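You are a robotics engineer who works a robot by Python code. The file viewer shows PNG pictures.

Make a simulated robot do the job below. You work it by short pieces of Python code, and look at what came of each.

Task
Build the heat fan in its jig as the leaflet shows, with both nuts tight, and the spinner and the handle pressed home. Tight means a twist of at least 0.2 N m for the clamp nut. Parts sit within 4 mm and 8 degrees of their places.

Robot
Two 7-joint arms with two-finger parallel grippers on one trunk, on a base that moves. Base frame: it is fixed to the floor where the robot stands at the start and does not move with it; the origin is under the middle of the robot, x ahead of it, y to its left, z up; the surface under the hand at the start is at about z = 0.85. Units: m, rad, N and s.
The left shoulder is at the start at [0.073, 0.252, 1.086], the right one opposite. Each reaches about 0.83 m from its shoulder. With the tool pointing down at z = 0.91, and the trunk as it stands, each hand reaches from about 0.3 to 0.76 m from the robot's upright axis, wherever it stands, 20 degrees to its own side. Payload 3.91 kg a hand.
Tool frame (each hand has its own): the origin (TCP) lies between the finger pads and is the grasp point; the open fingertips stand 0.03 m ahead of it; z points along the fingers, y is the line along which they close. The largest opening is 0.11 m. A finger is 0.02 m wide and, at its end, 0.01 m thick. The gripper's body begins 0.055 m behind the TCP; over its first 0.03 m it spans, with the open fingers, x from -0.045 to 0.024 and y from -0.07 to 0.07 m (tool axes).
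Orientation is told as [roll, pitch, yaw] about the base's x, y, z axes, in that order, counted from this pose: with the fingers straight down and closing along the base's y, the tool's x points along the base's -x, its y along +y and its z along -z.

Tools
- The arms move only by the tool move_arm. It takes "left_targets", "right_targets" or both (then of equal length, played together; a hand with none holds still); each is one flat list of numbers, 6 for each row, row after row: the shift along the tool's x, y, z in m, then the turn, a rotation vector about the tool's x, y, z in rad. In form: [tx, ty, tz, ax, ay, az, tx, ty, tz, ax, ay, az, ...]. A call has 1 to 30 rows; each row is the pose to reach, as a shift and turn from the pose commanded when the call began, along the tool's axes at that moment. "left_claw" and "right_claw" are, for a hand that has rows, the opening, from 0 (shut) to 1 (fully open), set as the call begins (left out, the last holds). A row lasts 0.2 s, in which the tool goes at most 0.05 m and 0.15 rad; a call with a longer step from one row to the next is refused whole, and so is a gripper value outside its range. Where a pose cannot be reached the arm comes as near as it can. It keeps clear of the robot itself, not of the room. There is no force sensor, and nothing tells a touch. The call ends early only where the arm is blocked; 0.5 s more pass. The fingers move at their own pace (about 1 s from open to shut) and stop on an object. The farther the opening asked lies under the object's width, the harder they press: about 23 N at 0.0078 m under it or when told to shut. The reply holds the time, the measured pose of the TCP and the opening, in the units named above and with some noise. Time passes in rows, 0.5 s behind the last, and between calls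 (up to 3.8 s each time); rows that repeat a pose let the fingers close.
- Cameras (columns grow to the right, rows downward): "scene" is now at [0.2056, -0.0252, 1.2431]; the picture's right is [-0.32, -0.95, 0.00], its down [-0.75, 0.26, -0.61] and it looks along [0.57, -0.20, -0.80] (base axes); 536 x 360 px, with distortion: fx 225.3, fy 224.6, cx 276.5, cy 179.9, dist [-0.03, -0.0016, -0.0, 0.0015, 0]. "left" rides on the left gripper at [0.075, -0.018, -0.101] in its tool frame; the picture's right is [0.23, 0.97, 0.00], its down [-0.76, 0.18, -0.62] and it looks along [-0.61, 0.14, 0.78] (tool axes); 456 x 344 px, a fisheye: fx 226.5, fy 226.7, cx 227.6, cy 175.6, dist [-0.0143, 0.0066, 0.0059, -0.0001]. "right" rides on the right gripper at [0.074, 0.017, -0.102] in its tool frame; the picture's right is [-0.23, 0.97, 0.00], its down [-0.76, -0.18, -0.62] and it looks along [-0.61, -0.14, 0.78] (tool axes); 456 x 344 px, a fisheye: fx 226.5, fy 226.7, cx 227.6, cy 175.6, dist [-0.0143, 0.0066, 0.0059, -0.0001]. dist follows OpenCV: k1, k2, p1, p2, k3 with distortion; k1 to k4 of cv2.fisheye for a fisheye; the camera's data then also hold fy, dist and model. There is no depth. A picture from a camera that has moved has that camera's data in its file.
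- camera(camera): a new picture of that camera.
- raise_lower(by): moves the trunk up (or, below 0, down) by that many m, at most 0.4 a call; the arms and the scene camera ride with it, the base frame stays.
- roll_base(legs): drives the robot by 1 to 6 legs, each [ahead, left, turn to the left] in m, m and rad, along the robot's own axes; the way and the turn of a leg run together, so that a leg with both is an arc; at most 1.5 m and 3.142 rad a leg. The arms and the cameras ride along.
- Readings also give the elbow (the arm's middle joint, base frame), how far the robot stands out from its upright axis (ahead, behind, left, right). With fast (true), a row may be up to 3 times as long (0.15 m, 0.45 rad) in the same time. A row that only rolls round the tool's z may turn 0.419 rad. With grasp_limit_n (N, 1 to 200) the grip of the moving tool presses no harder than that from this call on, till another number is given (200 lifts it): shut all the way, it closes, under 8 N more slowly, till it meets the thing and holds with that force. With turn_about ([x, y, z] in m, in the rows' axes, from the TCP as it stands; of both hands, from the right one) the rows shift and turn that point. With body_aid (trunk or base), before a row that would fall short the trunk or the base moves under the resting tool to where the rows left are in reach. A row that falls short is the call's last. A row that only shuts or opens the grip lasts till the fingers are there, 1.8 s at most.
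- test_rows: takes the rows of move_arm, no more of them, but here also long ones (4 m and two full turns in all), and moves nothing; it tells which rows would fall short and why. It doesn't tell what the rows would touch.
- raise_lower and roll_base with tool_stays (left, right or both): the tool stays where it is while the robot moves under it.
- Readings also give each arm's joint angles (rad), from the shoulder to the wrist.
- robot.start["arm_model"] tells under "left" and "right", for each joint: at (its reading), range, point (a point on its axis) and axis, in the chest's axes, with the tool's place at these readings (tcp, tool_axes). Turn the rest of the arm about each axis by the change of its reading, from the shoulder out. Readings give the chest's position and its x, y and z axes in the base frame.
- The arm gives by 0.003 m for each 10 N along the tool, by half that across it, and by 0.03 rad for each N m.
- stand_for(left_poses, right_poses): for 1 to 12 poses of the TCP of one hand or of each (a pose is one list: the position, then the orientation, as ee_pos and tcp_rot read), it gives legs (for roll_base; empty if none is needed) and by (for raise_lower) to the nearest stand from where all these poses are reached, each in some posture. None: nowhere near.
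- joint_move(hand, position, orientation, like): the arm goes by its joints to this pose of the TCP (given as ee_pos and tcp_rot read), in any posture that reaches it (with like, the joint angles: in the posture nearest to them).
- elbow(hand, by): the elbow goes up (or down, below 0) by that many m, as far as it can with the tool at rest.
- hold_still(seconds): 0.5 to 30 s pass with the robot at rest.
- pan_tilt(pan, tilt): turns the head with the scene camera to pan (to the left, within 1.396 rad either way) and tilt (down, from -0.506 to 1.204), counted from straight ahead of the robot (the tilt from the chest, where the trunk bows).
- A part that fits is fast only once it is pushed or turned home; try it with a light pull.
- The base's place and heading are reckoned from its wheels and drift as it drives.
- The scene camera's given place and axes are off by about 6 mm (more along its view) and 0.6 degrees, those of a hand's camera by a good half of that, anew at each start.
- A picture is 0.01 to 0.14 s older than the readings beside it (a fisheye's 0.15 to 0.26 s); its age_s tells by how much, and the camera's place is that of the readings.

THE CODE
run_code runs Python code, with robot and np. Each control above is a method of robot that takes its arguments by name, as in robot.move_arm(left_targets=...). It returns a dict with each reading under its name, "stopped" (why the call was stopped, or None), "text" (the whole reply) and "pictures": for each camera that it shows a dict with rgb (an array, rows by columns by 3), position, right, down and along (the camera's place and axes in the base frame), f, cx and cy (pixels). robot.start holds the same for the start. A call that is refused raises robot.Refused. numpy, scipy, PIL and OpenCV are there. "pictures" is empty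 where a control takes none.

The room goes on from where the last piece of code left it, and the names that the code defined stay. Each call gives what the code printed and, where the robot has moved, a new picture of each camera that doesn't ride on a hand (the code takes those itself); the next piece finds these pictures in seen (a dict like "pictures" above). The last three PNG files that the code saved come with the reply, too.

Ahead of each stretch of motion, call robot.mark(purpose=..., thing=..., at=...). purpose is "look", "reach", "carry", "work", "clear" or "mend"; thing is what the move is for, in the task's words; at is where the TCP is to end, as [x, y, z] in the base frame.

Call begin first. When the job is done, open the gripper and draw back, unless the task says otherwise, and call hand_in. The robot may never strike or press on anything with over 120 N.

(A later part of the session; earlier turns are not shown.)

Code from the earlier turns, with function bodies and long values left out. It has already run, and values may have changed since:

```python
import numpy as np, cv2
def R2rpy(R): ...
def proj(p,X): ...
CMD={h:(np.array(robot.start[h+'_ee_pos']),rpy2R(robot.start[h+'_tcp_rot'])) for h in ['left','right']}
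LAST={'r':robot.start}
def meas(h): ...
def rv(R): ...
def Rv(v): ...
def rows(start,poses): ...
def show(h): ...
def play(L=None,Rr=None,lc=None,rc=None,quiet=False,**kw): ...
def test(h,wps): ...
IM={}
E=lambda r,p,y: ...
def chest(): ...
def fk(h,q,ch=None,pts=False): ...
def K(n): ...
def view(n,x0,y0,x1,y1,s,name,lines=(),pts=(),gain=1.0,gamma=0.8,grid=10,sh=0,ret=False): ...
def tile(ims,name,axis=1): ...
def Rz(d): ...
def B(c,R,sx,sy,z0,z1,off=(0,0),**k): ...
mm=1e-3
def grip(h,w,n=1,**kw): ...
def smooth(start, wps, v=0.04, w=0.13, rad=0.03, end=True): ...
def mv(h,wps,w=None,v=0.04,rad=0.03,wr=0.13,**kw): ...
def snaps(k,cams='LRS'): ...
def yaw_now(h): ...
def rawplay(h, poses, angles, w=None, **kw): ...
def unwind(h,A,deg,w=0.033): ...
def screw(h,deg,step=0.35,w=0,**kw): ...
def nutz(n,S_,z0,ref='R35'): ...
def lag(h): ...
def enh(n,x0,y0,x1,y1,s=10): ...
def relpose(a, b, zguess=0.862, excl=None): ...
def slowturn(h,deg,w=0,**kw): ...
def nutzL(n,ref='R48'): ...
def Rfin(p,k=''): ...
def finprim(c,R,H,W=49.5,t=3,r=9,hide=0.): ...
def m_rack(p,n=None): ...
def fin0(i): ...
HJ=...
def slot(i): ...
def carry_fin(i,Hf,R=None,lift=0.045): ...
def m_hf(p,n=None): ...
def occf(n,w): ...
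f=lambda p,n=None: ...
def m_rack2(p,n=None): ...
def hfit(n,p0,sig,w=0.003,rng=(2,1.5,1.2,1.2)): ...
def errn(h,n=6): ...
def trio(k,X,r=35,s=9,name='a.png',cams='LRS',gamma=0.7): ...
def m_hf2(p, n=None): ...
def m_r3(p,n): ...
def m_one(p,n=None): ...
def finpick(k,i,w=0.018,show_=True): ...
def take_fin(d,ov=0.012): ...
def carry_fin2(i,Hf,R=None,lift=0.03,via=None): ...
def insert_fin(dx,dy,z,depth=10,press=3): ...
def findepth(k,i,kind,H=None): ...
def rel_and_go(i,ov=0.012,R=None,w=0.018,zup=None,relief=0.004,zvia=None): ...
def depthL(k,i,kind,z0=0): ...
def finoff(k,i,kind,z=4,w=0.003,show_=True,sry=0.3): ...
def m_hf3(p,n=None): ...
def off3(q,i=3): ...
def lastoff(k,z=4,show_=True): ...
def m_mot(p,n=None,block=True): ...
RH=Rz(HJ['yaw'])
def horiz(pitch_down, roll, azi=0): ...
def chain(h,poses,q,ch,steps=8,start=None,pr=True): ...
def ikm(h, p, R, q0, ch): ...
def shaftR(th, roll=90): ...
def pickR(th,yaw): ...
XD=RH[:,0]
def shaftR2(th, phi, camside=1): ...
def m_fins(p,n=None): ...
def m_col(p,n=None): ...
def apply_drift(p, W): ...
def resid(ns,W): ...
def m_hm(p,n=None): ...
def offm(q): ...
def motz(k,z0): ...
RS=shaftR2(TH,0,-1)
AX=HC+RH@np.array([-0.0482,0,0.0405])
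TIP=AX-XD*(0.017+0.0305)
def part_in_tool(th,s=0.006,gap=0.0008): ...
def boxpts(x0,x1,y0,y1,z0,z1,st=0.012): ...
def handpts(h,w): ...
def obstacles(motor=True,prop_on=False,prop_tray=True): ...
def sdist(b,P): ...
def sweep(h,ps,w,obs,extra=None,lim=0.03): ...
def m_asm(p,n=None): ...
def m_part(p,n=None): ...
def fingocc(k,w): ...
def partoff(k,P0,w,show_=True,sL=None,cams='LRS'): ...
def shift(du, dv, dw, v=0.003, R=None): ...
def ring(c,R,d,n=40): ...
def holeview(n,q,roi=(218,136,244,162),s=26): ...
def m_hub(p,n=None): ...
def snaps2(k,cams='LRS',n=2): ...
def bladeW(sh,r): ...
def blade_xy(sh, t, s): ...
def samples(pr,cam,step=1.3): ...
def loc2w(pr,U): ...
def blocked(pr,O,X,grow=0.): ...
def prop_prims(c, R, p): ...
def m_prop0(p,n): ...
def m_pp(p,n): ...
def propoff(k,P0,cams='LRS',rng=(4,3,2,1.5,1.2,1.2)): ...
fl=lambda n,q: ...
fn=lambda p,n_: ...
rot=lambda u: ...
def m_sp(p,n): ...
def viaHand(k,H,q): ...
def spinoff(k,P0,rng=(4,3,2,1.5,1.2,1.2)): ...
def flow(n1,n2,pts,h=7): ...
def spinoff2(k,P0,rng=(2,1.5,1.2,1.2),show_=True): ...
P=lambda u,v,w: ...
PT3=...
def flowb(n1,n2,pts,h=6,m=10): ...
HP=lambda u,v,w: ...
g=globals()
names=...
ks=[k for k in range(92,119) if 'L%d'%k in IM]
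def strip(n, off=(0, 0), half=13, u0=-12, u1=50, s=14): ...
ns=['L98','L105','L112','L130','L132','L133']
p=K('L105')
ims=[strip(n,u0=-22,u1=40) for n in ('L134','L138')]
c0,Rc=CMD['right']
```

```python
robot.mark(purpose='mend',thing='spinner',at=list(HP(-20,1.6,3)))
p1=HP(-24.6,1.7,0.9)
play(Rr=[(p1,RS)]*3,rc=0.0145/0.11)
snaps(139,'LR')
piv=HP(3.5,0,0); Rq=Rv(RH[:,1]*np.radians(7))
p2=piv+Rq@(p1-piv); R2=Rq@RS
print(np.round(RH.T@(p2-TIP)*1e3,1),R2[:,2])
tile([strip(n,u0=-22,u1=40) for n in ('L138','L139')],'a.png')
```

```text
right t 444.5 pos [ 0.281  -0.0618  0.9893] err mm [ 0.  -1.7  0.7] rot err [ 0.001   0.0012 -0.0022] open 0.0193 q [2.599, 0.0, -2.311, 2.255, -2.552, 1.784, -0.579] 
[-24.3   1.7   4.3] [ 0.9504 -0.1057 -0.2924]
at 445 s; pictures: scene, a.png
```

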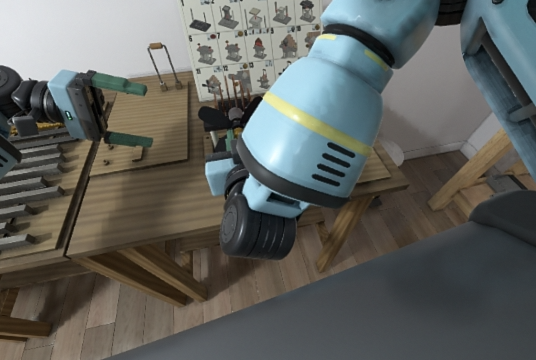

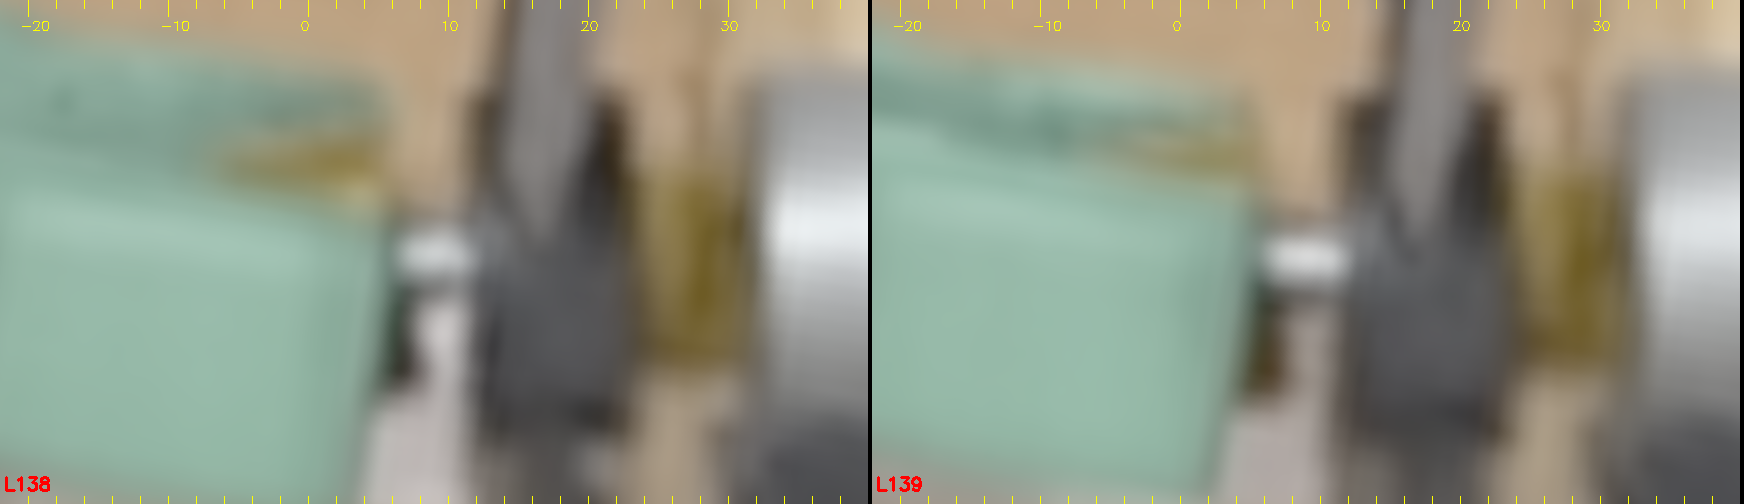

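```python
Rq=Rv(RH[:,1]*np.radians(6.5)); p2=piv+Rq@(p1-piv); R2=Rq@RS
ps=[]
for f,du in ((0.25,0),(0.6,0.3),(0.9,1.0),(1,2.2),(1,3.4),(1,4.4),(1,4.8)):
    Rf=Rv(RH[:,1]*np.radians(6.5*f)); ps.append((piv+Rf@(p1-piv)+XD*du*mm,Rf@RS))
play(Rr=ps)
snaps(140,'LR')
flowb('L133','L140',PT3)
tile([strip(n,u0=-22,u1=40) for n in ('L135','L140')],'a.png')
```

```text
right t 446.0 pos [ 0.2857 -0.0615  0.9919] err mm [-0.3 -0.8  0.2] rot err [ 0.0008 -0.0013 -0.0023] open 0.0193 q [2.627, 0.063, -2.26, 2.251, -2.48, 1.669, -0.653] 
L140 fin top (-0.2,0.1); motor (-0.5,0.4); boss (-0.3,0.0); nut (0.0,0.1); ledge (-0.4,0.1); hub (0.1,0.5); sleeve foot (-0.1,0.1); jig screw (-0.2,0.1)
at 446 s; pictures: scene, a.png
```

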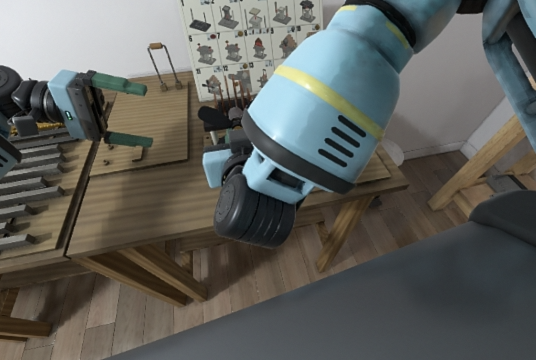

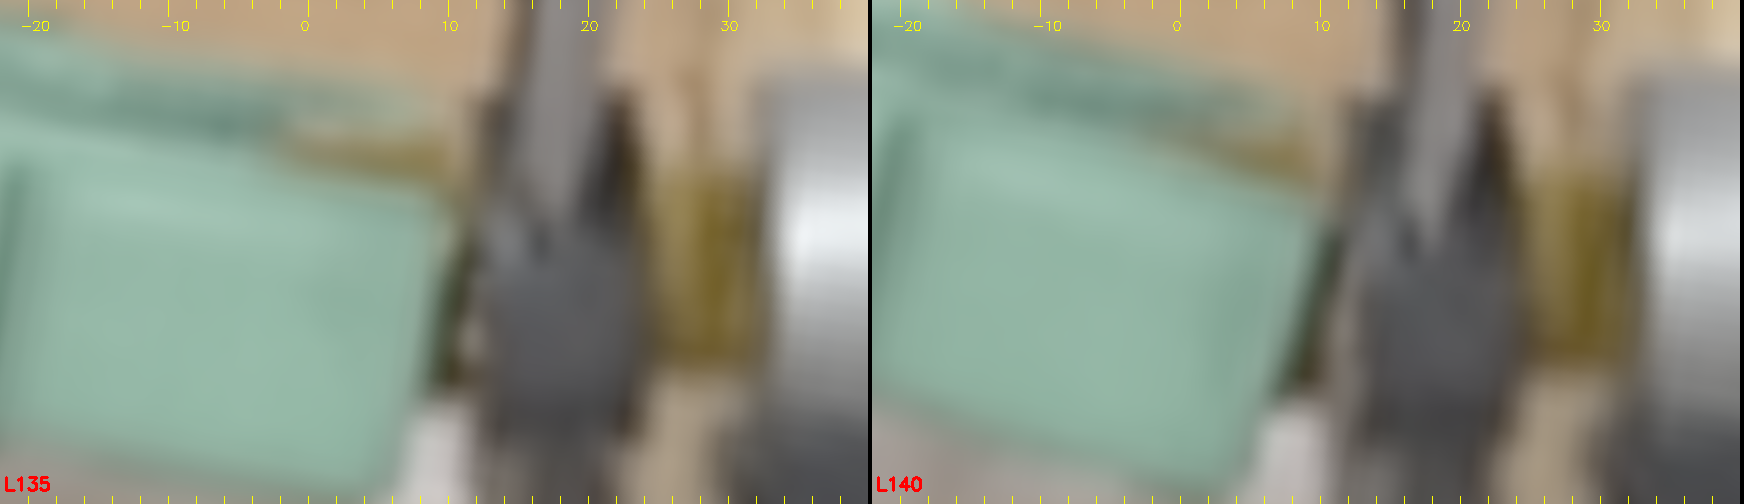

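```python
print(AX,np.round(RH.T@(AX-TIP)*1e3,1))
RB=E(0,0,-6.4); PB=HP(48.5,0,0); PB[2]=AX[2]+0.014+0.030
print(PB,R2rpy(CMD['left'][1]))
wps=[(np.array([0.368,0.03,1.095]),Rz(-9)@E(-38,0,0)),(PB+[0,0.004,0.055],RB),(PB+[0,0,0.004],RB,0.015)]
ps=smooth(CMD['left'],wps,0.04,0.13,0.04)
obs=obstacles(prop_tray=False,prop_on=True)
tR,RR=CMD['right']; obs['rightbody']=B(tR,RR,0.12,0.15,-0.25,-0.055,off=(0.02,0))
sweep('left',ps[:-5],0.03,obs); sweep('left',ps[:5],0.11,obs); sweep('left',ps,0.0,obs)
r=robot.test_rows(left_targets=rows(CMD['left'],ps[:30])); print(r['text'])
```

```text
[ 0.3524 -0.0699  0.9877] [47.5  0.   0. ]
[ 0.3534 -0.07    1.0317] [-1.256  0.003 -0.238]
11 rows; fingers-propon 12 mm (row 10), fingers-fins 18 mm (row 10)
5 rows; fingers-propon 29 mm (row 3)
16 rows; fingers-motor 4 mm (row 15), fingers-fins 11 mm (row 15), fingers-propon 11 mm (row 13), fingers-shaft 17 mm (row 15), body-propon 28 mm (row 15), fingers-head 29 mm (row 15)
every row is in reach
at 446 s; pictures: scene
```

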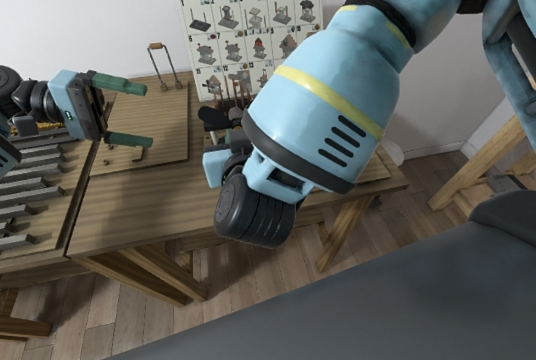

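```python
robot.mark(purpose='reach',thing='motor, to steady it for pressing the spinner',at=list(PB))
wps=[(np.array([0.368,0.03,1.100]),Rz(-9)@E(-36,0,0)),(PB+[0,0.004,0.060],RB),(PB+[0,0,0.005],RB,0.015)]
ps=smooth(CMD['left'],wps,0.036,0.12,0.035)
play(L=ps,lc=0.0); show('right')
snaps(141,'LRS')
view('L141',0,0,456,344,3,'a.png',grid=20)
tile([view('L141',180,30,290,170,7,None,ret=True,grid=10),view('R141',150,40,310,200,5,None,ret=True,grid=10)],'b.png')
```

```text
left t 449.9 pos [ 0.3537 -0.0692  1.0356] err mm [ 0.3  0.8 -1.1] rot err [-0.0011 -0.0009 -0.0003] open 0.0 q [2.358, -0.133, -1.648, 0.899, 1.854, -1.653, 0.92] 
right t 449.9 pos [ 0.285  -0.0619  0.993 ] err mm [-1.  -1.2  1.3] rot err [ 0.0002 -0.0012 -0.0042] open 0.0193 q [2.639, 0.07, -2.253, 2.255, -2.473, 1.665, -0.661]
at 450 s; pictures: scene, a.png, b.png
```

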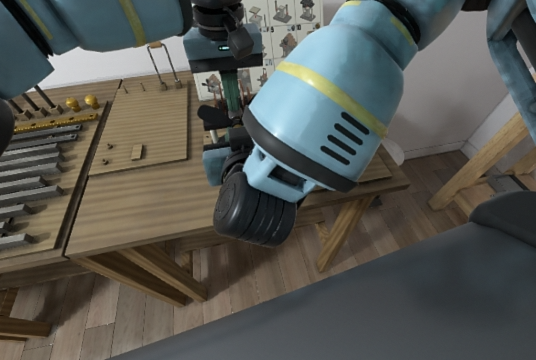

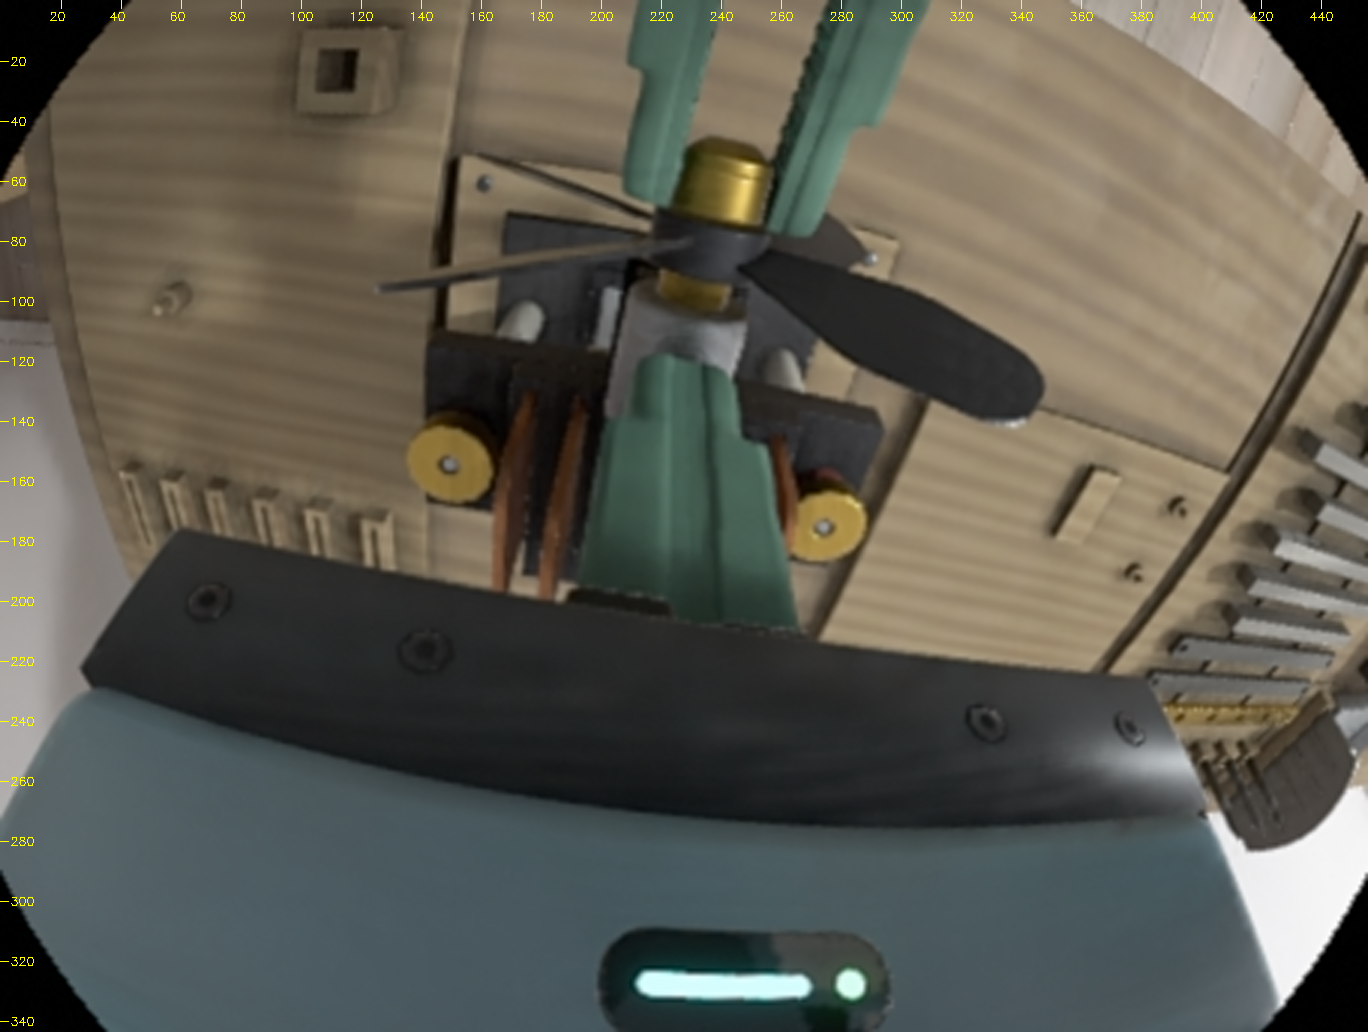

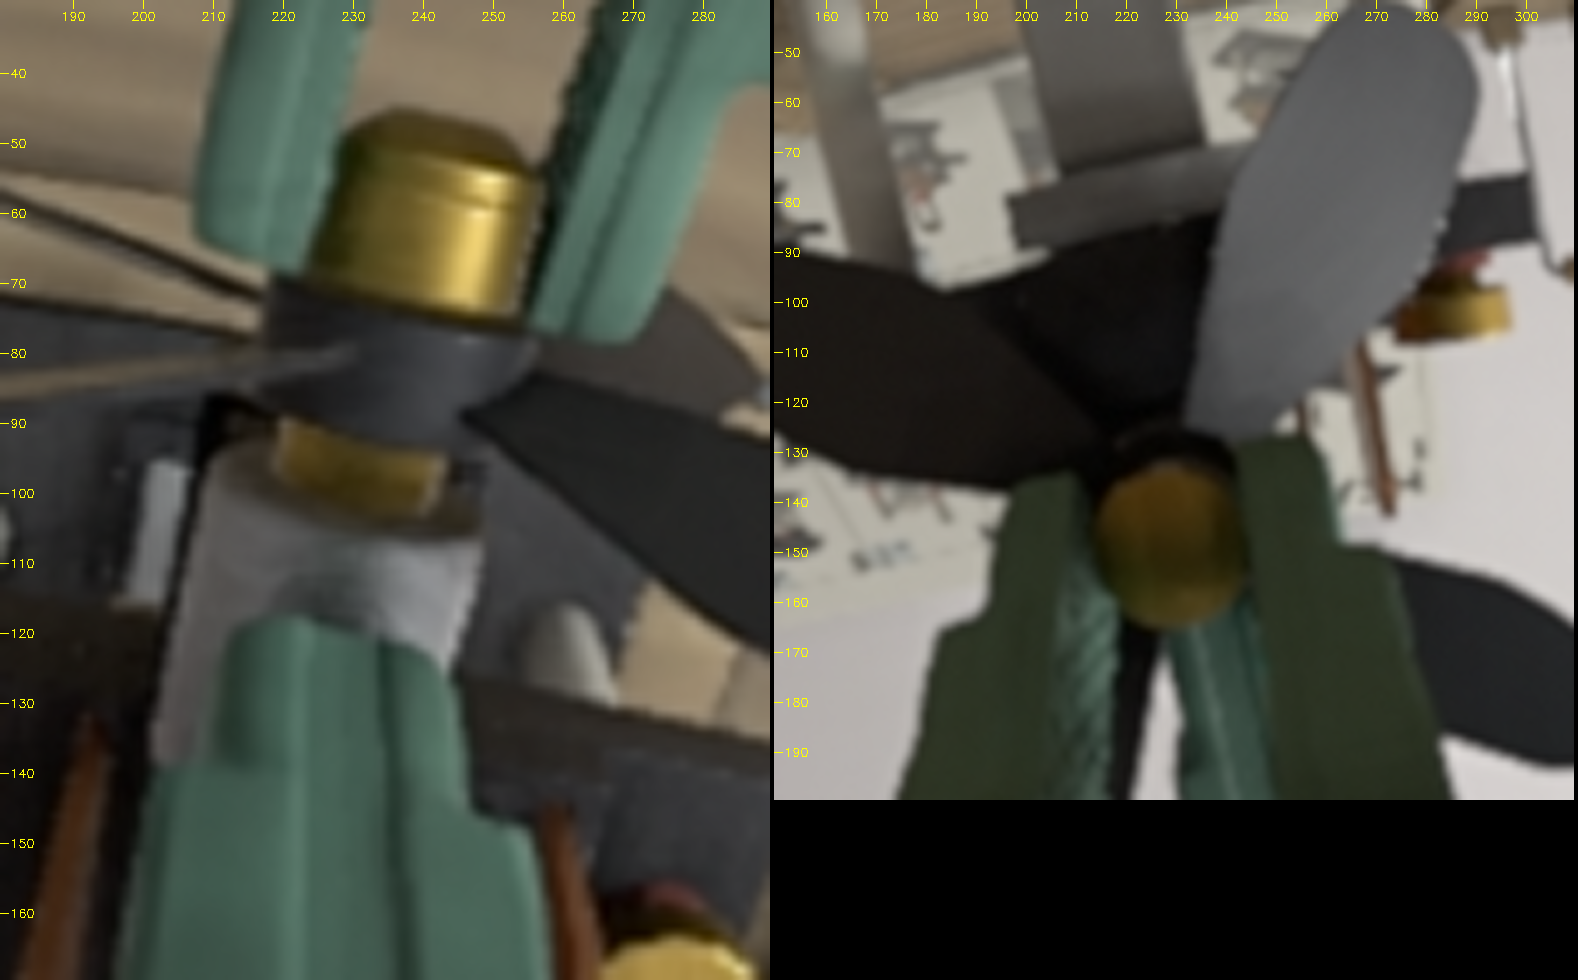

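```python
for k in (130,131,132,133):
    t,R=IM['R%d'%k]['tcp']; print(k,np.round(RH.T@(t-TIP)*1e3,1),np.round(RH.T@rv(R@RS.T),4))
print(np.round(RH.T@(np.array([0.2887,-0.061,0.9933])-TIP)*1e3,1))
print(LAST['r'].keys())
```

```text
130 [-40.1   0.4   4.1] [ 0.001   0.0003 -0.0003]
131 [-29.2  -0.1  10.8] [ 0.0021 -0.0117 -0.0024]
132 [-27.2  -0.3  12.6] [ 0.0034 -0.0198 -0.0005]
133 [-43.8   0.5   5.7] [ 0.0012 -0.0007 -0.0003]
[-16.8   1.7   5.6]
dict_keys(['stopped', 'text', 'time_s', 'left_ee_pos', 'left_tcp_rot', 'left_opening', 'left_joint angles', 'left_elbow', 'right_ee_pos', 'right_tcp_rot', 'right_opening', 'right_joint angles', 'right_elbow', "left joints allow a turn about the tool's z of", 'trunk travel left (down, up)', 'robot x, y, heading', 'stands out', 'chest position', 'chest axes', 'head pan, tilt', 'pictures'])
at 450 s; pictures: none, as the robot has not moved
```

```python
def jac(h,q,ch,tip=0.0):
    p,R=fk(h,q,ch); p=p+R[:,2]*tip; J=[]
    for i in range(7):
        d=np.zeros(7); d[i]=1e-5; a,b=fk(h,np.array(q)+d,ch); J.append(np.r_[(a+b[:,2]*tip-p),rv(b@R.T)]/1e-5)
    return np.array(J).T
ch=chest(); qR_=np.array([2.604,0.0,-2.30,2.26,-2.54,1.79,-0.58]); qL_=np.array(LAST['r']['left_joint angles'])
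s=robot.start; q0=np.array(s['right_joint angles']); print(q0,s['right_ee_pos'],s['right_tcp_rot'])
ch0=(np.array(s['chest position']),np.array(s['chest axes']).T)
print(fk('right',q0,ch0)[0]); print(np.round(fk('right',qR_,ch,pts=True)[2],3))
J0=jac('right',q0,ch0); R0=fk('right',q0,ch0)[1]; Jr=jac('right',qR_,ch); Jt=jac('right',qR_,ch,0.03); Jl=jac('left',qL_,ch,0.03)
for name,c in (('equal',[1,1,1,1,1,1,1]),('graded',[1,1,2,2,6,6,6]),('graded2',[1,1,1,1,4,4,4]),('graded3',[1,1,2,2,15,15,15])):
    Cq=np.diag(np.array(c,float)); C0=J0@Cq@J0.T; Ct=R0.T@C0[:3,:3]@R0; sc=0.3e-3/Ct[2,2]; Cq*=sc
    print(name,'start: give mm/N',np.round(np.diag(Ct)*sc*1e3,2),'rot',np.round(np.diag(R0.T@C0[3:,3:]@R0)*sc,4))
    M=Jr@Cq@Jt[:3].T; f=np.linalg.solve(M[:3],RH@np.array([-10.2,-0.7,7.7])*mm); print('  force on finger',np.round(RH.T@f,1),'rot',np.round(RH.T@(M[3:]@f),4))
    print('  right C',np.round(RH.T@(Jt[:3]@Cq@Jt[:3].T)@RH*1e3,2).tolist()); print('  left C',np.round(RH.T@(Jl[:3]@Cq@Jl[:3].T)@RH*1e3,2).tolist())
```

```text
[ 2.562  0.682 -1.244  1.871 -1.002  2.011 -1.761] [0.3931, -0.1773, 1.1714] [0.001, 0.0, 0.001]
[ 0.3934 -0.1778  1.1714]
[[-0.141 -0.183  1.107]
 [-0.141 -0.253  1.107]
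 [-0.055 -0.253  1.156]
 [ 0.157 -0.23   1.255]
 [ 0.155 -0.16   1.181]
 [ 0.093 -0.04   1.021]
 [ 0.147 -0.046  1.012]]
equal start: give mm/N [0.13 0.23 0.3 ] rot [0.0033 0.0037 0.0043]
  force on finger [-111.8  -50.9   60.5] rot [-0.0089 -0.0092  0.016 ]
  right C [[0.25, -0.15, 0.17], [-0.15, 0.39, 0.06], [0.17, 0.06, 0.5]]
  left C [[0.3, 0.28, 0.12], [0.28, 0.58, 0.0], [0.12, 0.0, 0.51]]
graded start: give mm/N [0.3  0.36 0.3 ] rot [0.0087 0.0077 0.0103]
  force on finger [-67.5 -20.6  35.4] rot [-0.0067 -0.0205  0.0041]
  right C [[0.29, -0.14, 0.19], [-0.14, 0.65, 0.1], [0.19, 0.1, 0.66]]
  left C [[0.54, 0.25, 0.08], [0.25, 0.76, -0.05], [0.08, -0.05, 0.43]]
graded2 start: give mm/N [0.28 0.41 0.3 ] rot [0.0081 0.0077 0.01  ]
  force on finger [-84.5 -24.3  38.3] rot [-0.0121 -0.0228  0.0023]
  right C [[0.26, -0.15, 0.21], [-0.15, 0.62, 0.05], [0.21, 0.05, 0.72]]
  left C [[0.53, 0.28, 0.12], [0.28, 0.81, 0.0], [0.12, 0.0, 0.51]]
graded3 start: give mm/N [0.6  0.72 0.3 ] rot [0.0187 0.0159 0.0222]
  force on finger [-57.1  -9.5  22.4] rot [-0.0078 -0.0277 -0.0001]
  right C [[0.31, -0.14, 0.28], [-0.14, 1.12, 0.09], [0.28, 0.09, 1.12]]
  left C [[1.03, 0.25, 0.08], [0.25, 1.24, -0.05], [0.08, -0.05, 0.43]]
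at 450 s; pictures: none, as the robot has not moved
```

```python
robot.mark(purpose='work',thing='motor, held down',at=list(PB-[0,0,0.003]))
mv('left',[(PB+[0,-0.0005,-0.003],RB,0.003)])
snaps(142,'L')
PTL={'dome':(241,50),'spin rear':(246,73),'hub':(228,81),'collar':(232,97),'motor':(246,106),'nutR':(150,154),'nutL':(274,175),'jig1':(161,61),'jig2':(290,86),'block':(112,23),'fingerL':(216,120)}
flowb('L141','L142',PTL,h=6,m=6); show('right')
RP=Rv(RH[:,1]*np.radians(-8))@RS; print(RP[:,2])
test('right',[(HP(-41,1.3,0.2),RP),(HP(-22,1.3,0.2),RP)])
view('L142',180,30,290,170,6,'a.png',grid=10)
```

```text
left t 450.7 pos [ 0.3539 -0.0712  1.0299] err mm [ 0.5 -0.7  1.2] rot err [-0.0026 -0.0014 -0.001 ] open 0.0 q [2.347, -0.131, -1.649, 0.906, 1.845, -1.644, 0.925] 
L142 dome (-0.4,0.3); spin rear (-0.3,1.2); hub (-1.2,1.3); collar (-1.3,1.6); motor (0.1,1.7); nutR (-2.1,2.7); nutL (0.3,2.9); jig1 (-1.5,0.4); jig2 (0.6,1.2); block (-2.3,0.4); fingerL (0.2,0.2)
right t 450.7 pos [ 0.285  -0.0618  0.9931] err mm [-1.  -1.1  1.4] rot err [ 0.001  -0.002  -0.0029] open 0.0193 q [2.639, 0.07, -2.253, 2.255, -2.473, 1.665, -0.661] 
[ 0.9933 -0.1106 -0.0349]
every row is in reach
at 451 s; pictures: scene, a.png
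```

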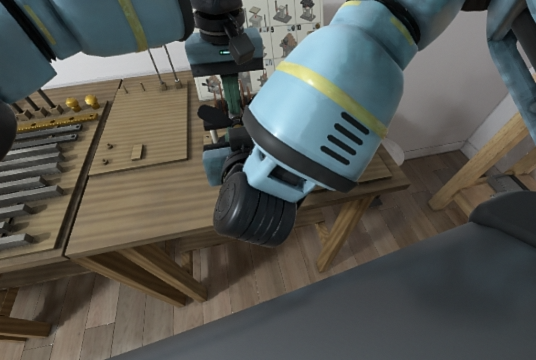

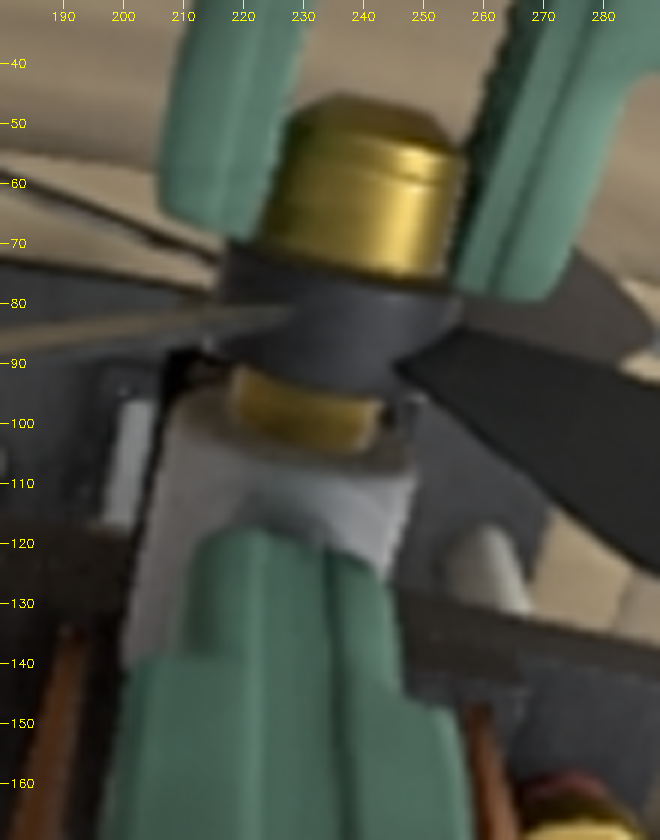

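```python
robot.mark(purpose='reach',thing='spinner',at=list(HP(-39,1.3,0.2)))
c0,Rc=CMD['right']
ps=[(c0,Rc)]*2+smooth(CMD['right'],[(HP(-39.5,1.3,0.2),RP,0.008)],w=0.04)
play(Rr=ps,rc=0.030/0.11)
grip('right',0.0,n=2)
snaps(143,'LR')
flowb('L142','L143',PTL,h=6,m=6)
tile([view('L143',190,10,280,130,7,None,ret=True,grid=10),view('R143',170,70,290,190,6,None,ret=True,grid=10,gamma=0.6)],'a.png')
```

```text
right t 453.2 pos [ 0.2659 -0.0615  0.9887] err mm [-0.2 -2.6  0.8] rot err [ 0.0017  0.002  -0.0006] open 0.0306 q [2.611, -0.122, -2.384, 2.271, -2.553, 1.918, -0.445] 
right t 454.2 pos [ 0.2656 -0.0615  0.9888] err mm [-0.5 -2.6  0.9] rot err [ 0.0016  0.002  -0.0036] open 0.0002 q [2.611, -0.122, -2.382, 2.272, -2.553, 1.92, -0.445] 
L143 dome (0.8,0.0); spin rear (1.5,1.1); hub (0.9,1.0); collar (0.8,1.0); motor (0.7,1.3); nutR (-0.1,1.0); nutL (0.8,1.2); jig1 (-0.1,0.0); jig2 (0.9,0.7); block (-0.3,-0.1); fingerL (0.0,0.1)
at 454 s; pictures: scene, a.png
```

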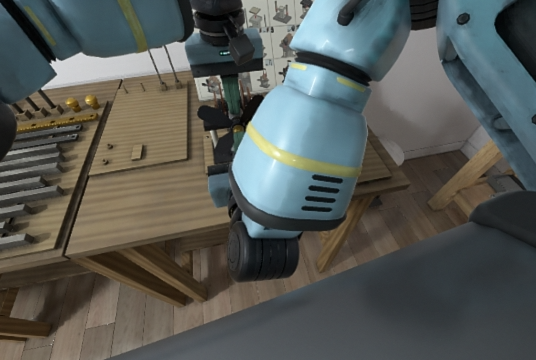

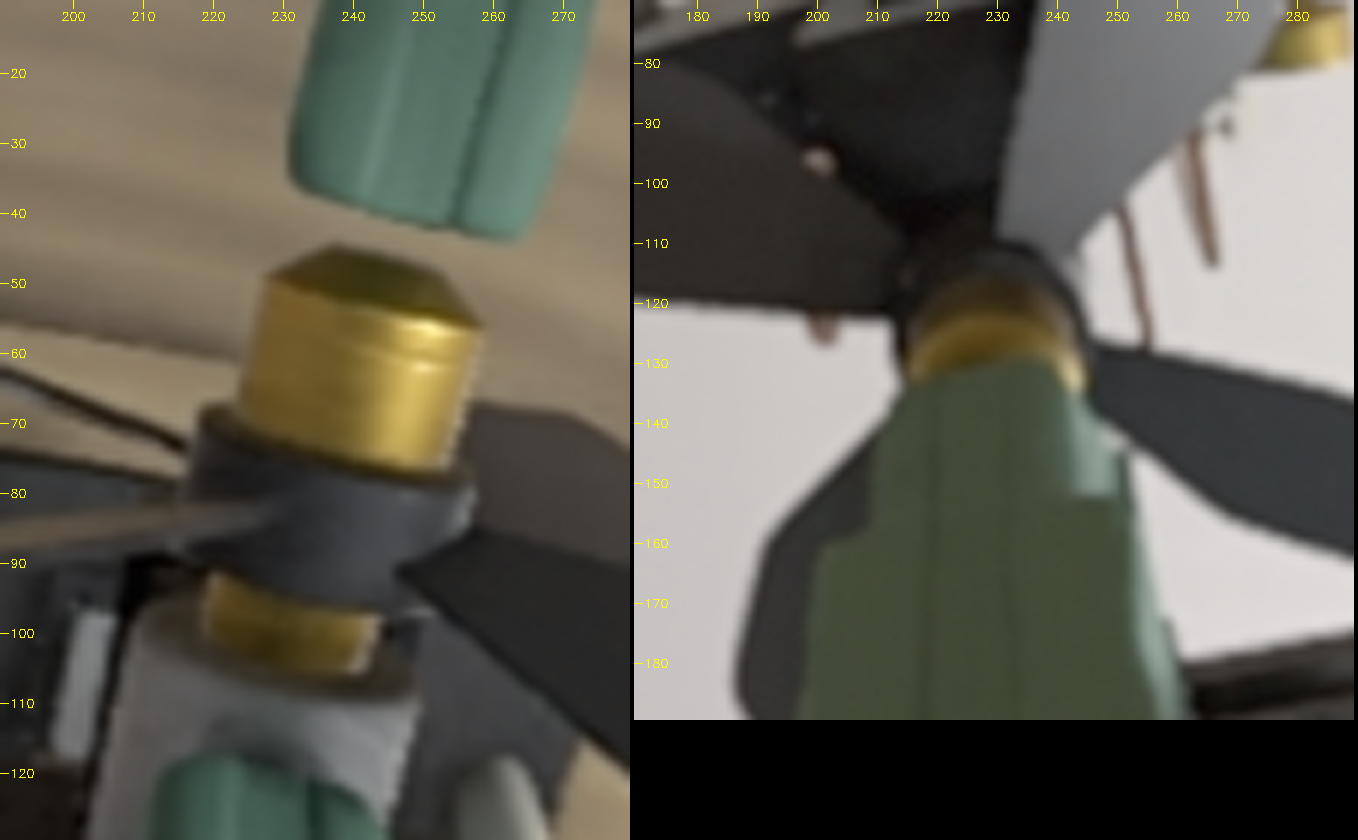

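```python
def both(du,dz,dv=0,dw=0,dul=0,n=5):
    cR,RR=CMD['right']; cL,RL=CMD['left']; f=np.linspace(0,1,n+1)[1:]
    play(L=[(cL+(np.array([0,0,dz])+XD*dul)*mm*a,RL) for a in f],Rr=[(cR+RH@np.array([du,dv,dw])*mm*a,RR) for a in f],quiet=True)
    for h in ('left','right'):
        p,R=meas(h); pc,Rc=CMD[h]; print(h,'cmd',np.round(RH.T@(pc-TIP)*1e3,1),'err',np.round(RH.T@(p-pc)*1e3,1),'rot',np.round(RH.T@rv(R@Rc.T),4),LAST['r']['stopped'])
PTL={'dome':(242,52),'spin rear':(246,76),'hub':(228,83),'collar':(232,100),'motor':(246,109),'nutR':(148,157),'nutL':(275,179),'jig1':(160,61),'jig2':(291,88),'base':(168,72),'block':(110,23),'fingerL':(216,120)}
robot.mark(purpose='work',thing='spinner',at=list(HP(-35,1.3,0.2)))
both(11,-5,n=6)
snaps(144,'LR')
flowb('L143','L144',PTL,h=6,m=8)
tile([view('L%d'%k,200,25,275,125,8,None,ret=True,grid=10) for k in (143,144)],'a.png')
```

```text
left cmd [48.6 -0.5 36. ] err [ 0.3 -0.5  5.8] rot [-0.0034 -0.0077 -0.    ] None
right cmd [-28.5   1.3   0.2] err [-7.3 -2.6  0.6] rot [0.0008 0.0032 0.0014] None
L144 dome (2.1,2.2); spin rear (-0.2,1.2); hub (0.0,0.4); collar (-0.3,0.0); motor (0.0,0.1); nutR (-0.1,-0.2); nutL (0.0,0.0); jig1 (0.0,-0.4); jig2 (0.1,0.1); base (0.2,-0.6); block (0.1,-0.5); fingerL (0.0,0.0)
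at 456 s; pictures: scene, a.png
```

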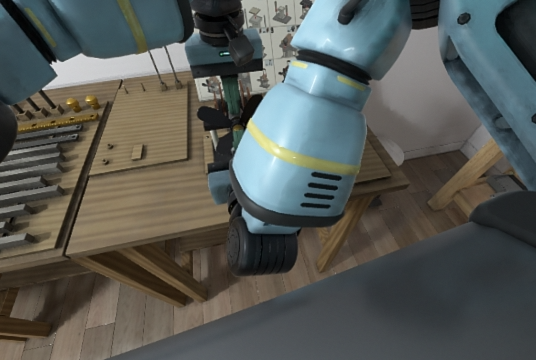

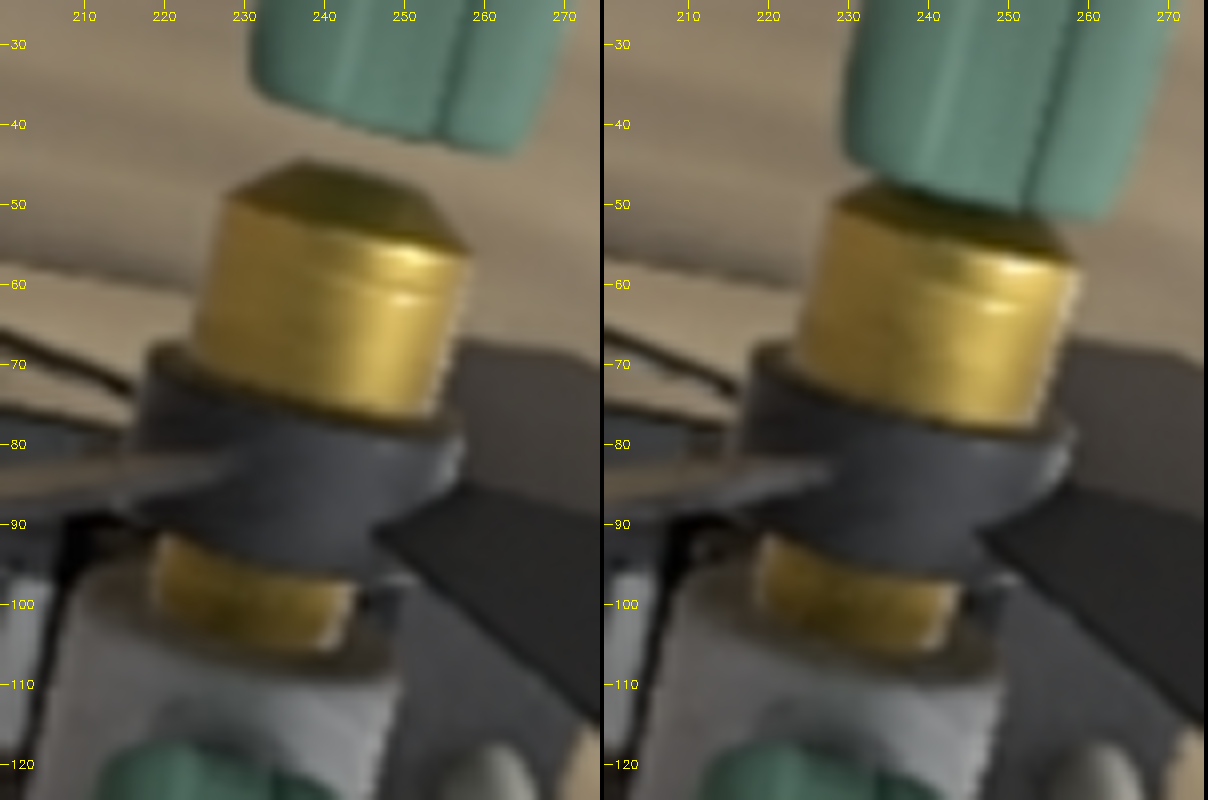

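```python
both(6.5,-4.5,n=4)
snaps(145,'LR')
PTL2=dict(PTL); PTL2['dome']=(249,59); PTL2['spin rear']=(246,77)
flowb('L144','L145',PTL2,h=6,m=8)
tile([view('L%d'%k,200,25,275,125,8,None,ret=True,grid=10) for k in (144,145)],'a.png')
```

```text
left cmd [48.6 -0.5 31.5] err [ 0.3 -0.4 10.3] rot [-0.0044 -0.0137  0.003 ] None
right cmd [-22.    1.3   0.2] err [-13.5  -2.6   0.7] rot [-0.0003  0.0052  0.0024] None
L145 dome (0.3,0.0); spin rear (0.1,0.0); hub (0.9,0.2); collar (-0.1,0.0); motor (0.1,0.1); nutR (0.0,-0.4); nutL (-0.1,-0.2); jig1 (0.1,-0.3); jig2 (-0.7,-0.6); base (0.3,-0.8); block (0.2,-1.3); fingerL (-0.1,0.0)
at 457 s; pictures: scene, a.png
```

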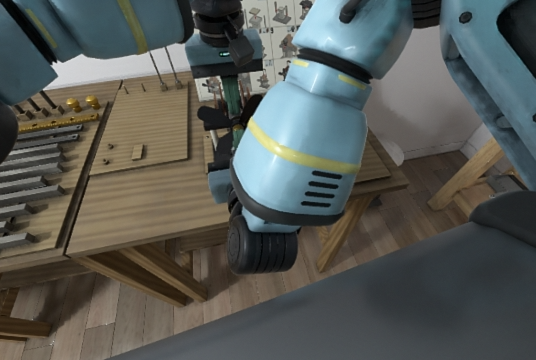

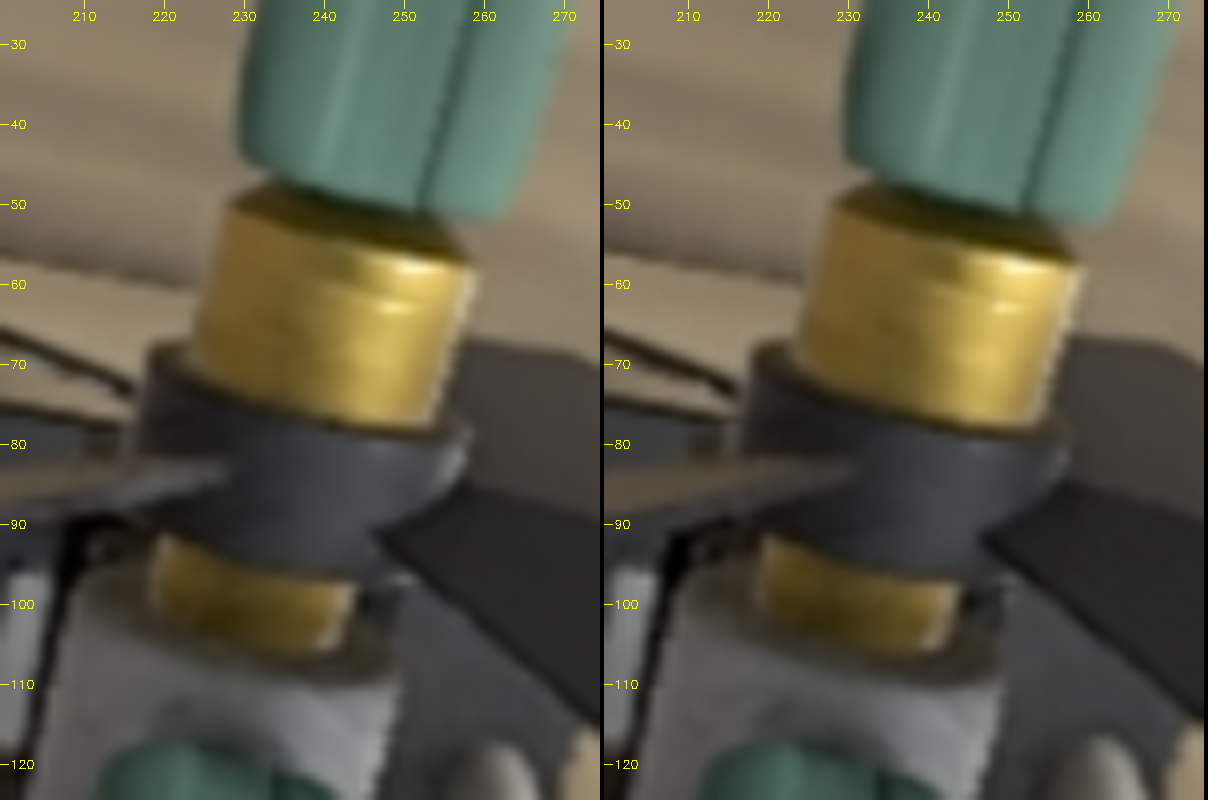

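```python
both(5,-4.5,n=3)
snaps(146,'LR')
flowb('L145','L146',PTL2,h=6,m=8)
tile([view('L%d'%k,200,25,275,125,8,None,ret=True,grid=10) for k in (145,146)],'a.png')
```

```text
left cmd [48.6 -0.5 27. ] err [ 0.1 -0.5 14.7] rot [-0.0084 -0.0207  0.0029] None
right cmd [-17.    1.3   0.2] err [-18.4  -2.7   0.7] rot [-0.0013  0.0091  0.0044] None
L146 dome (0.0,0.0); spin rear (0.0,0.0); hub (-0.4,0.0); collar (0.0,0.0); motor (0.1,0.1); nutR (0.1,-0.3); nutL (0.0,-0.3); jig1 (0.3,-0.5); jig2 (0.1,0.0); base (0.3,-0.6); block (0.0,-0.5); fingerL (0.1,-0.1)
at 458 s; pictures: scene, a.png
```

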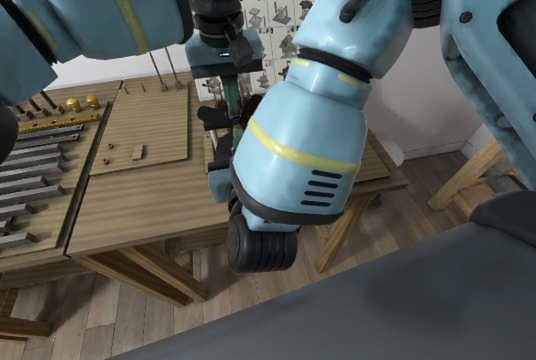

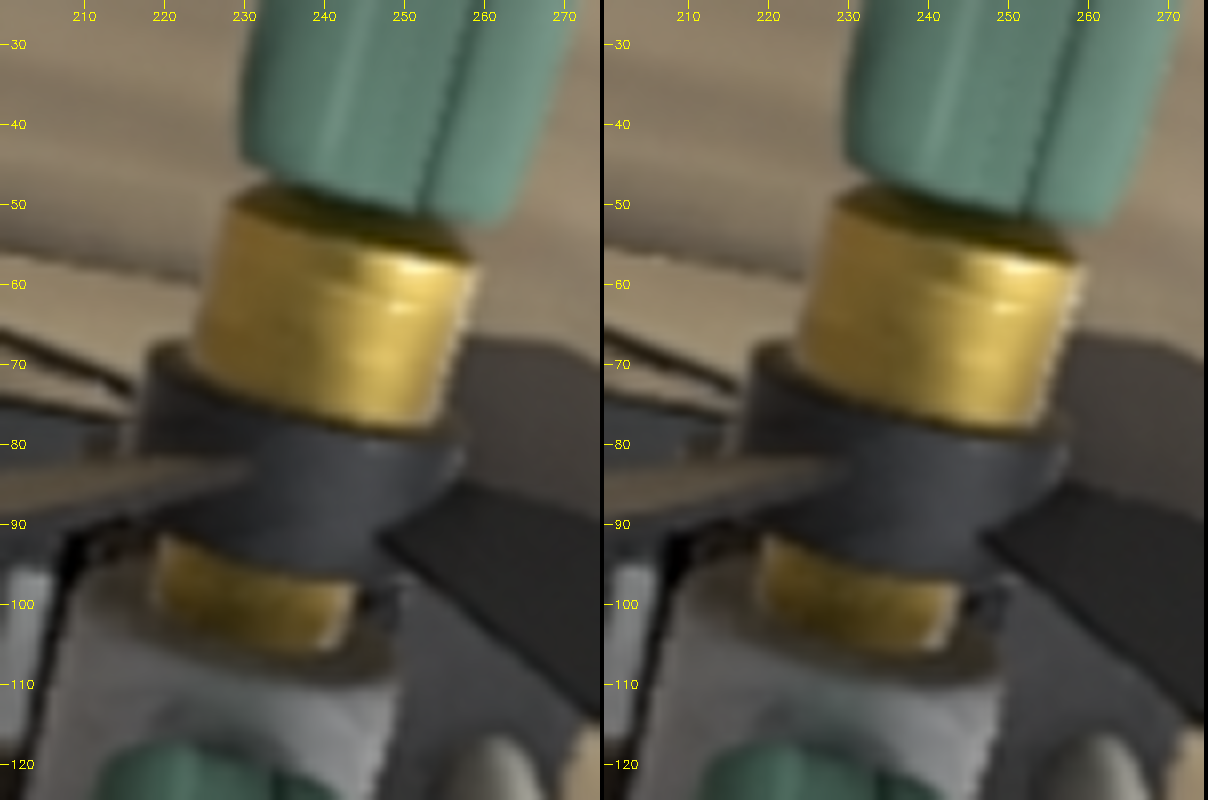

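```python
robot.mark(purpose='clear',thing='spinner',at=list(HP(-39,1.3,0.2)))
both(-22,11,dv=0.8,n=6)
snaps(147,'L')
flowb('L146','L147',PTL2,h=6,m=8)
robot.mark(purpose='reach',thing='spinner',at=list(HP(-22.5,1.6,0.2)))
c0,Rc=CMD['right']
ps=[(c0,Rc)]*2+smooth(CMD['right'],[(HP(-22.5,1.6,0.2),RP,0.007)])
play(Rr=ps,rc=0.029/0.11)
snaps(148,'LR')
flowb('L147','L148',PTL2,h=6,m=8)
tile([view('L%d'%k,200,25,280,125,8,None,ret=True,grid=10) for k in (147,148)],'a.png')
```

```text
left cmd [48.6 -0.5 38. ] err [ 0.4 -0.9  3.8] rot [-0.0004 -0.0047 -0.001 ] None
right cmd [-39.    2.1   0.2] err [ 0.6 -2.   1.2] rot [ 0.0012  0.0032 -0.0016] None
L147 dome (-1.0,-1.2); spin rear (-0.5,-1.1); hub (0.1,-0.2); collar (0.2,-0.1); motor (-0.1,-0.3); nutR (0.1,1.2); nutL (0.4,0.6); jig1 (-0.4,1.5); jig2 (0.0,0.2); base (-0.8,1.9); block (-0.4,2.1); fingerL (-0.1,0.1)
right t 462.4 pos [ 0.2828 -0.063   0.9884] err mm [-0.3 -2.5  0.5] rot err [ 0.0014 -0.001  -0.0026] open 0.0291 q [2.616, -0.108, -2.412, 2.231, -2.581, 1.866, -0.459] 
L148 dome (-0.5,-0.2); spin rear (-0.6,-0.2); hub (-0.1,-0.1); collar (0.0,0.0); motor (0.0,-0.1); nutR (0.3,0.0); nutL (0.2,0.1); jig1 (0.2,0.1); jig2 (0.1,-0.1); base (0.7,-0.1); block (0.5,-0.1); fingerL (0.0,-0.1)
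at 463 s; pictures: scene, a.png
```

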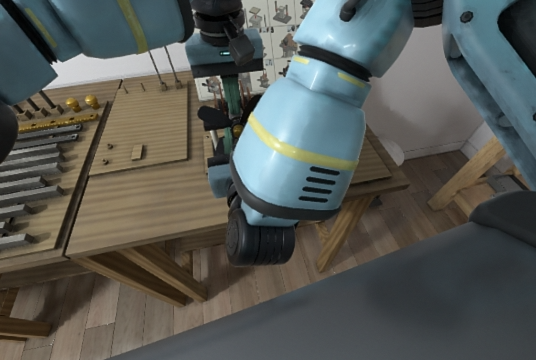

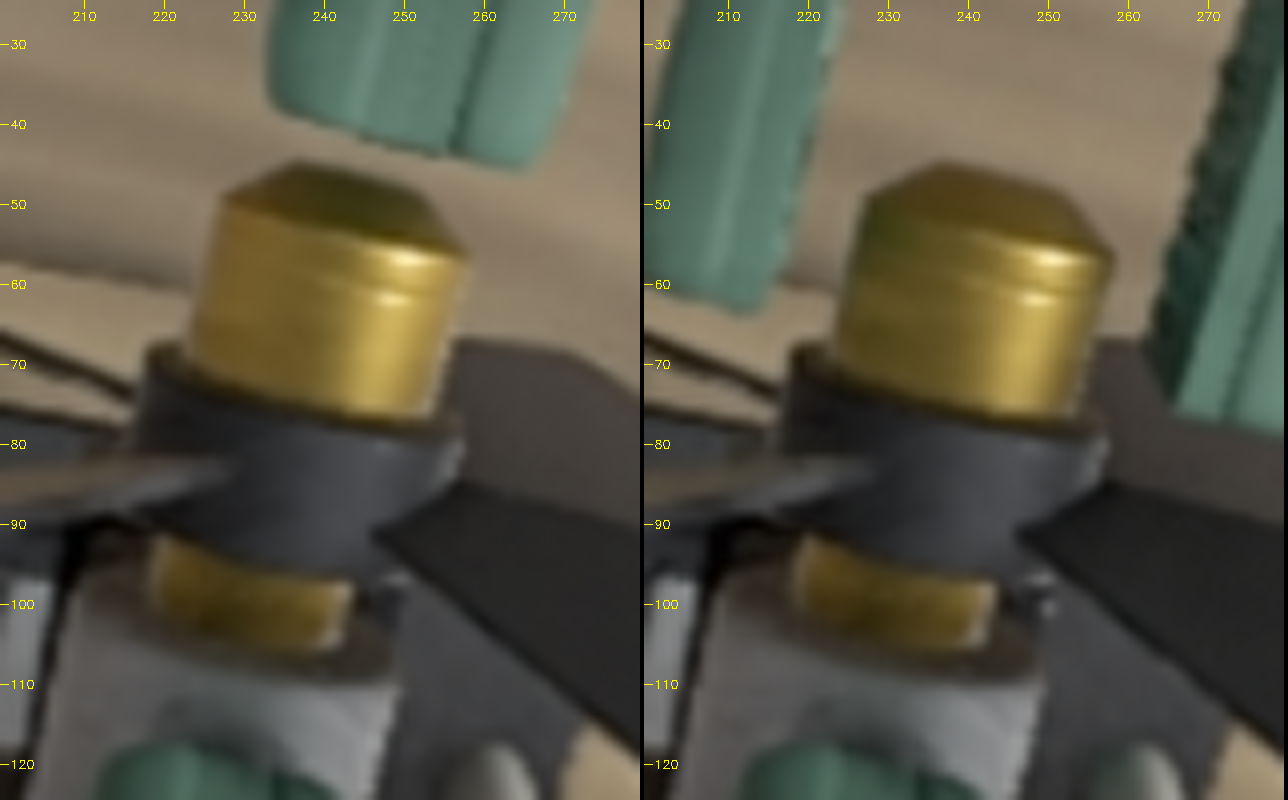

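```python
PTB={'tipR':(128,96),'tipL':(343,130)}
for k in range(143,149): flowb('L143','L%d'%k,PTB,h=6,m=10)
c0,Rc=CMD['right']
play(Rr=[(c0,Rc)]*2,rc=0.0,grasp_limit_n=4)
snaps(149,'LR')
flowb('L148','L149',PTL2,h=6,m=8)
robot.mark(purpose='work',thing='spinner',at=list(c0-XD*0.0025))
both(-2.5,0,n=3)
snaps(150,'LR')
flowb('L149','L150',dict(PTL2,fingR=(268,75)),h=6,m=8)
tile([view('L%d'%k,200,25,280,125,8,None,ret=True,grid=10) for k in (149,150)],'a.png')
```

```text
L143 tipR (0.0,0.0); tipL (0.0,0.0)
L144 tipR (1.8,0.2); tipL (0.2,0.6)
L145 tipR (7.0,2.2); tipL (0.3,0.6)
L146 tipR (7.0,2.6); tipL (0.5,0.9)
L147 tipR (2.3,1.0); tipL (0.3,-0.4)
L148 tipR (2.4,1.1); tipL (0.3,-0.6)
right t 464.1 pos [ 0.2824 -0.0631  0.988 ] err mm [-0.7 -2.6  0.1] rot err [ 0.0017  0.003  -0.0016] open 0.0198 q [2.616, -0.108, -2.412, 2.232, -2.583, 1.866, -0.457] 
L149 dome (-0.5,-0.1); spin rear (-0.2,0.0); hub (0.3,0.1); collar (0.0,0.0); motor (0.0,-0.1); nutR (0.0,0.0); nutL (0.1,0.0); jig1 (0.1,0.1); jig2 (0.2,0.1); base (0.0,0.0); block (0.1,-0.1); fingerL (0.0,0.0)
left cmd [48.6 -0.5 38. ] err [ 0.4 -0.9  3.7] rot [-0.0024 -0.0027 -0.001 ] None
right cmd [-25.    1.6   0.2] err [ 2.  -2.7  0.2] rot [ 0.0014  0.0012 -0.0006] None
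L150 dome (-0.1,0.0); spin rear (-0.1,0.0); hub (0.0,0.0); collar (0.1,0.0); motor (0.0,0.0); nutR (0.0,0.1); nutL (0.0,0.0); jig1 (-0.1,0.1); jig2 (-0.1,-0.1); base (0.0,0.0); block (-0.1,0.1); fingerL (0.0,0.0); fingR (0.0,0.0)
at 465 s; pictures: scene, a.png
```

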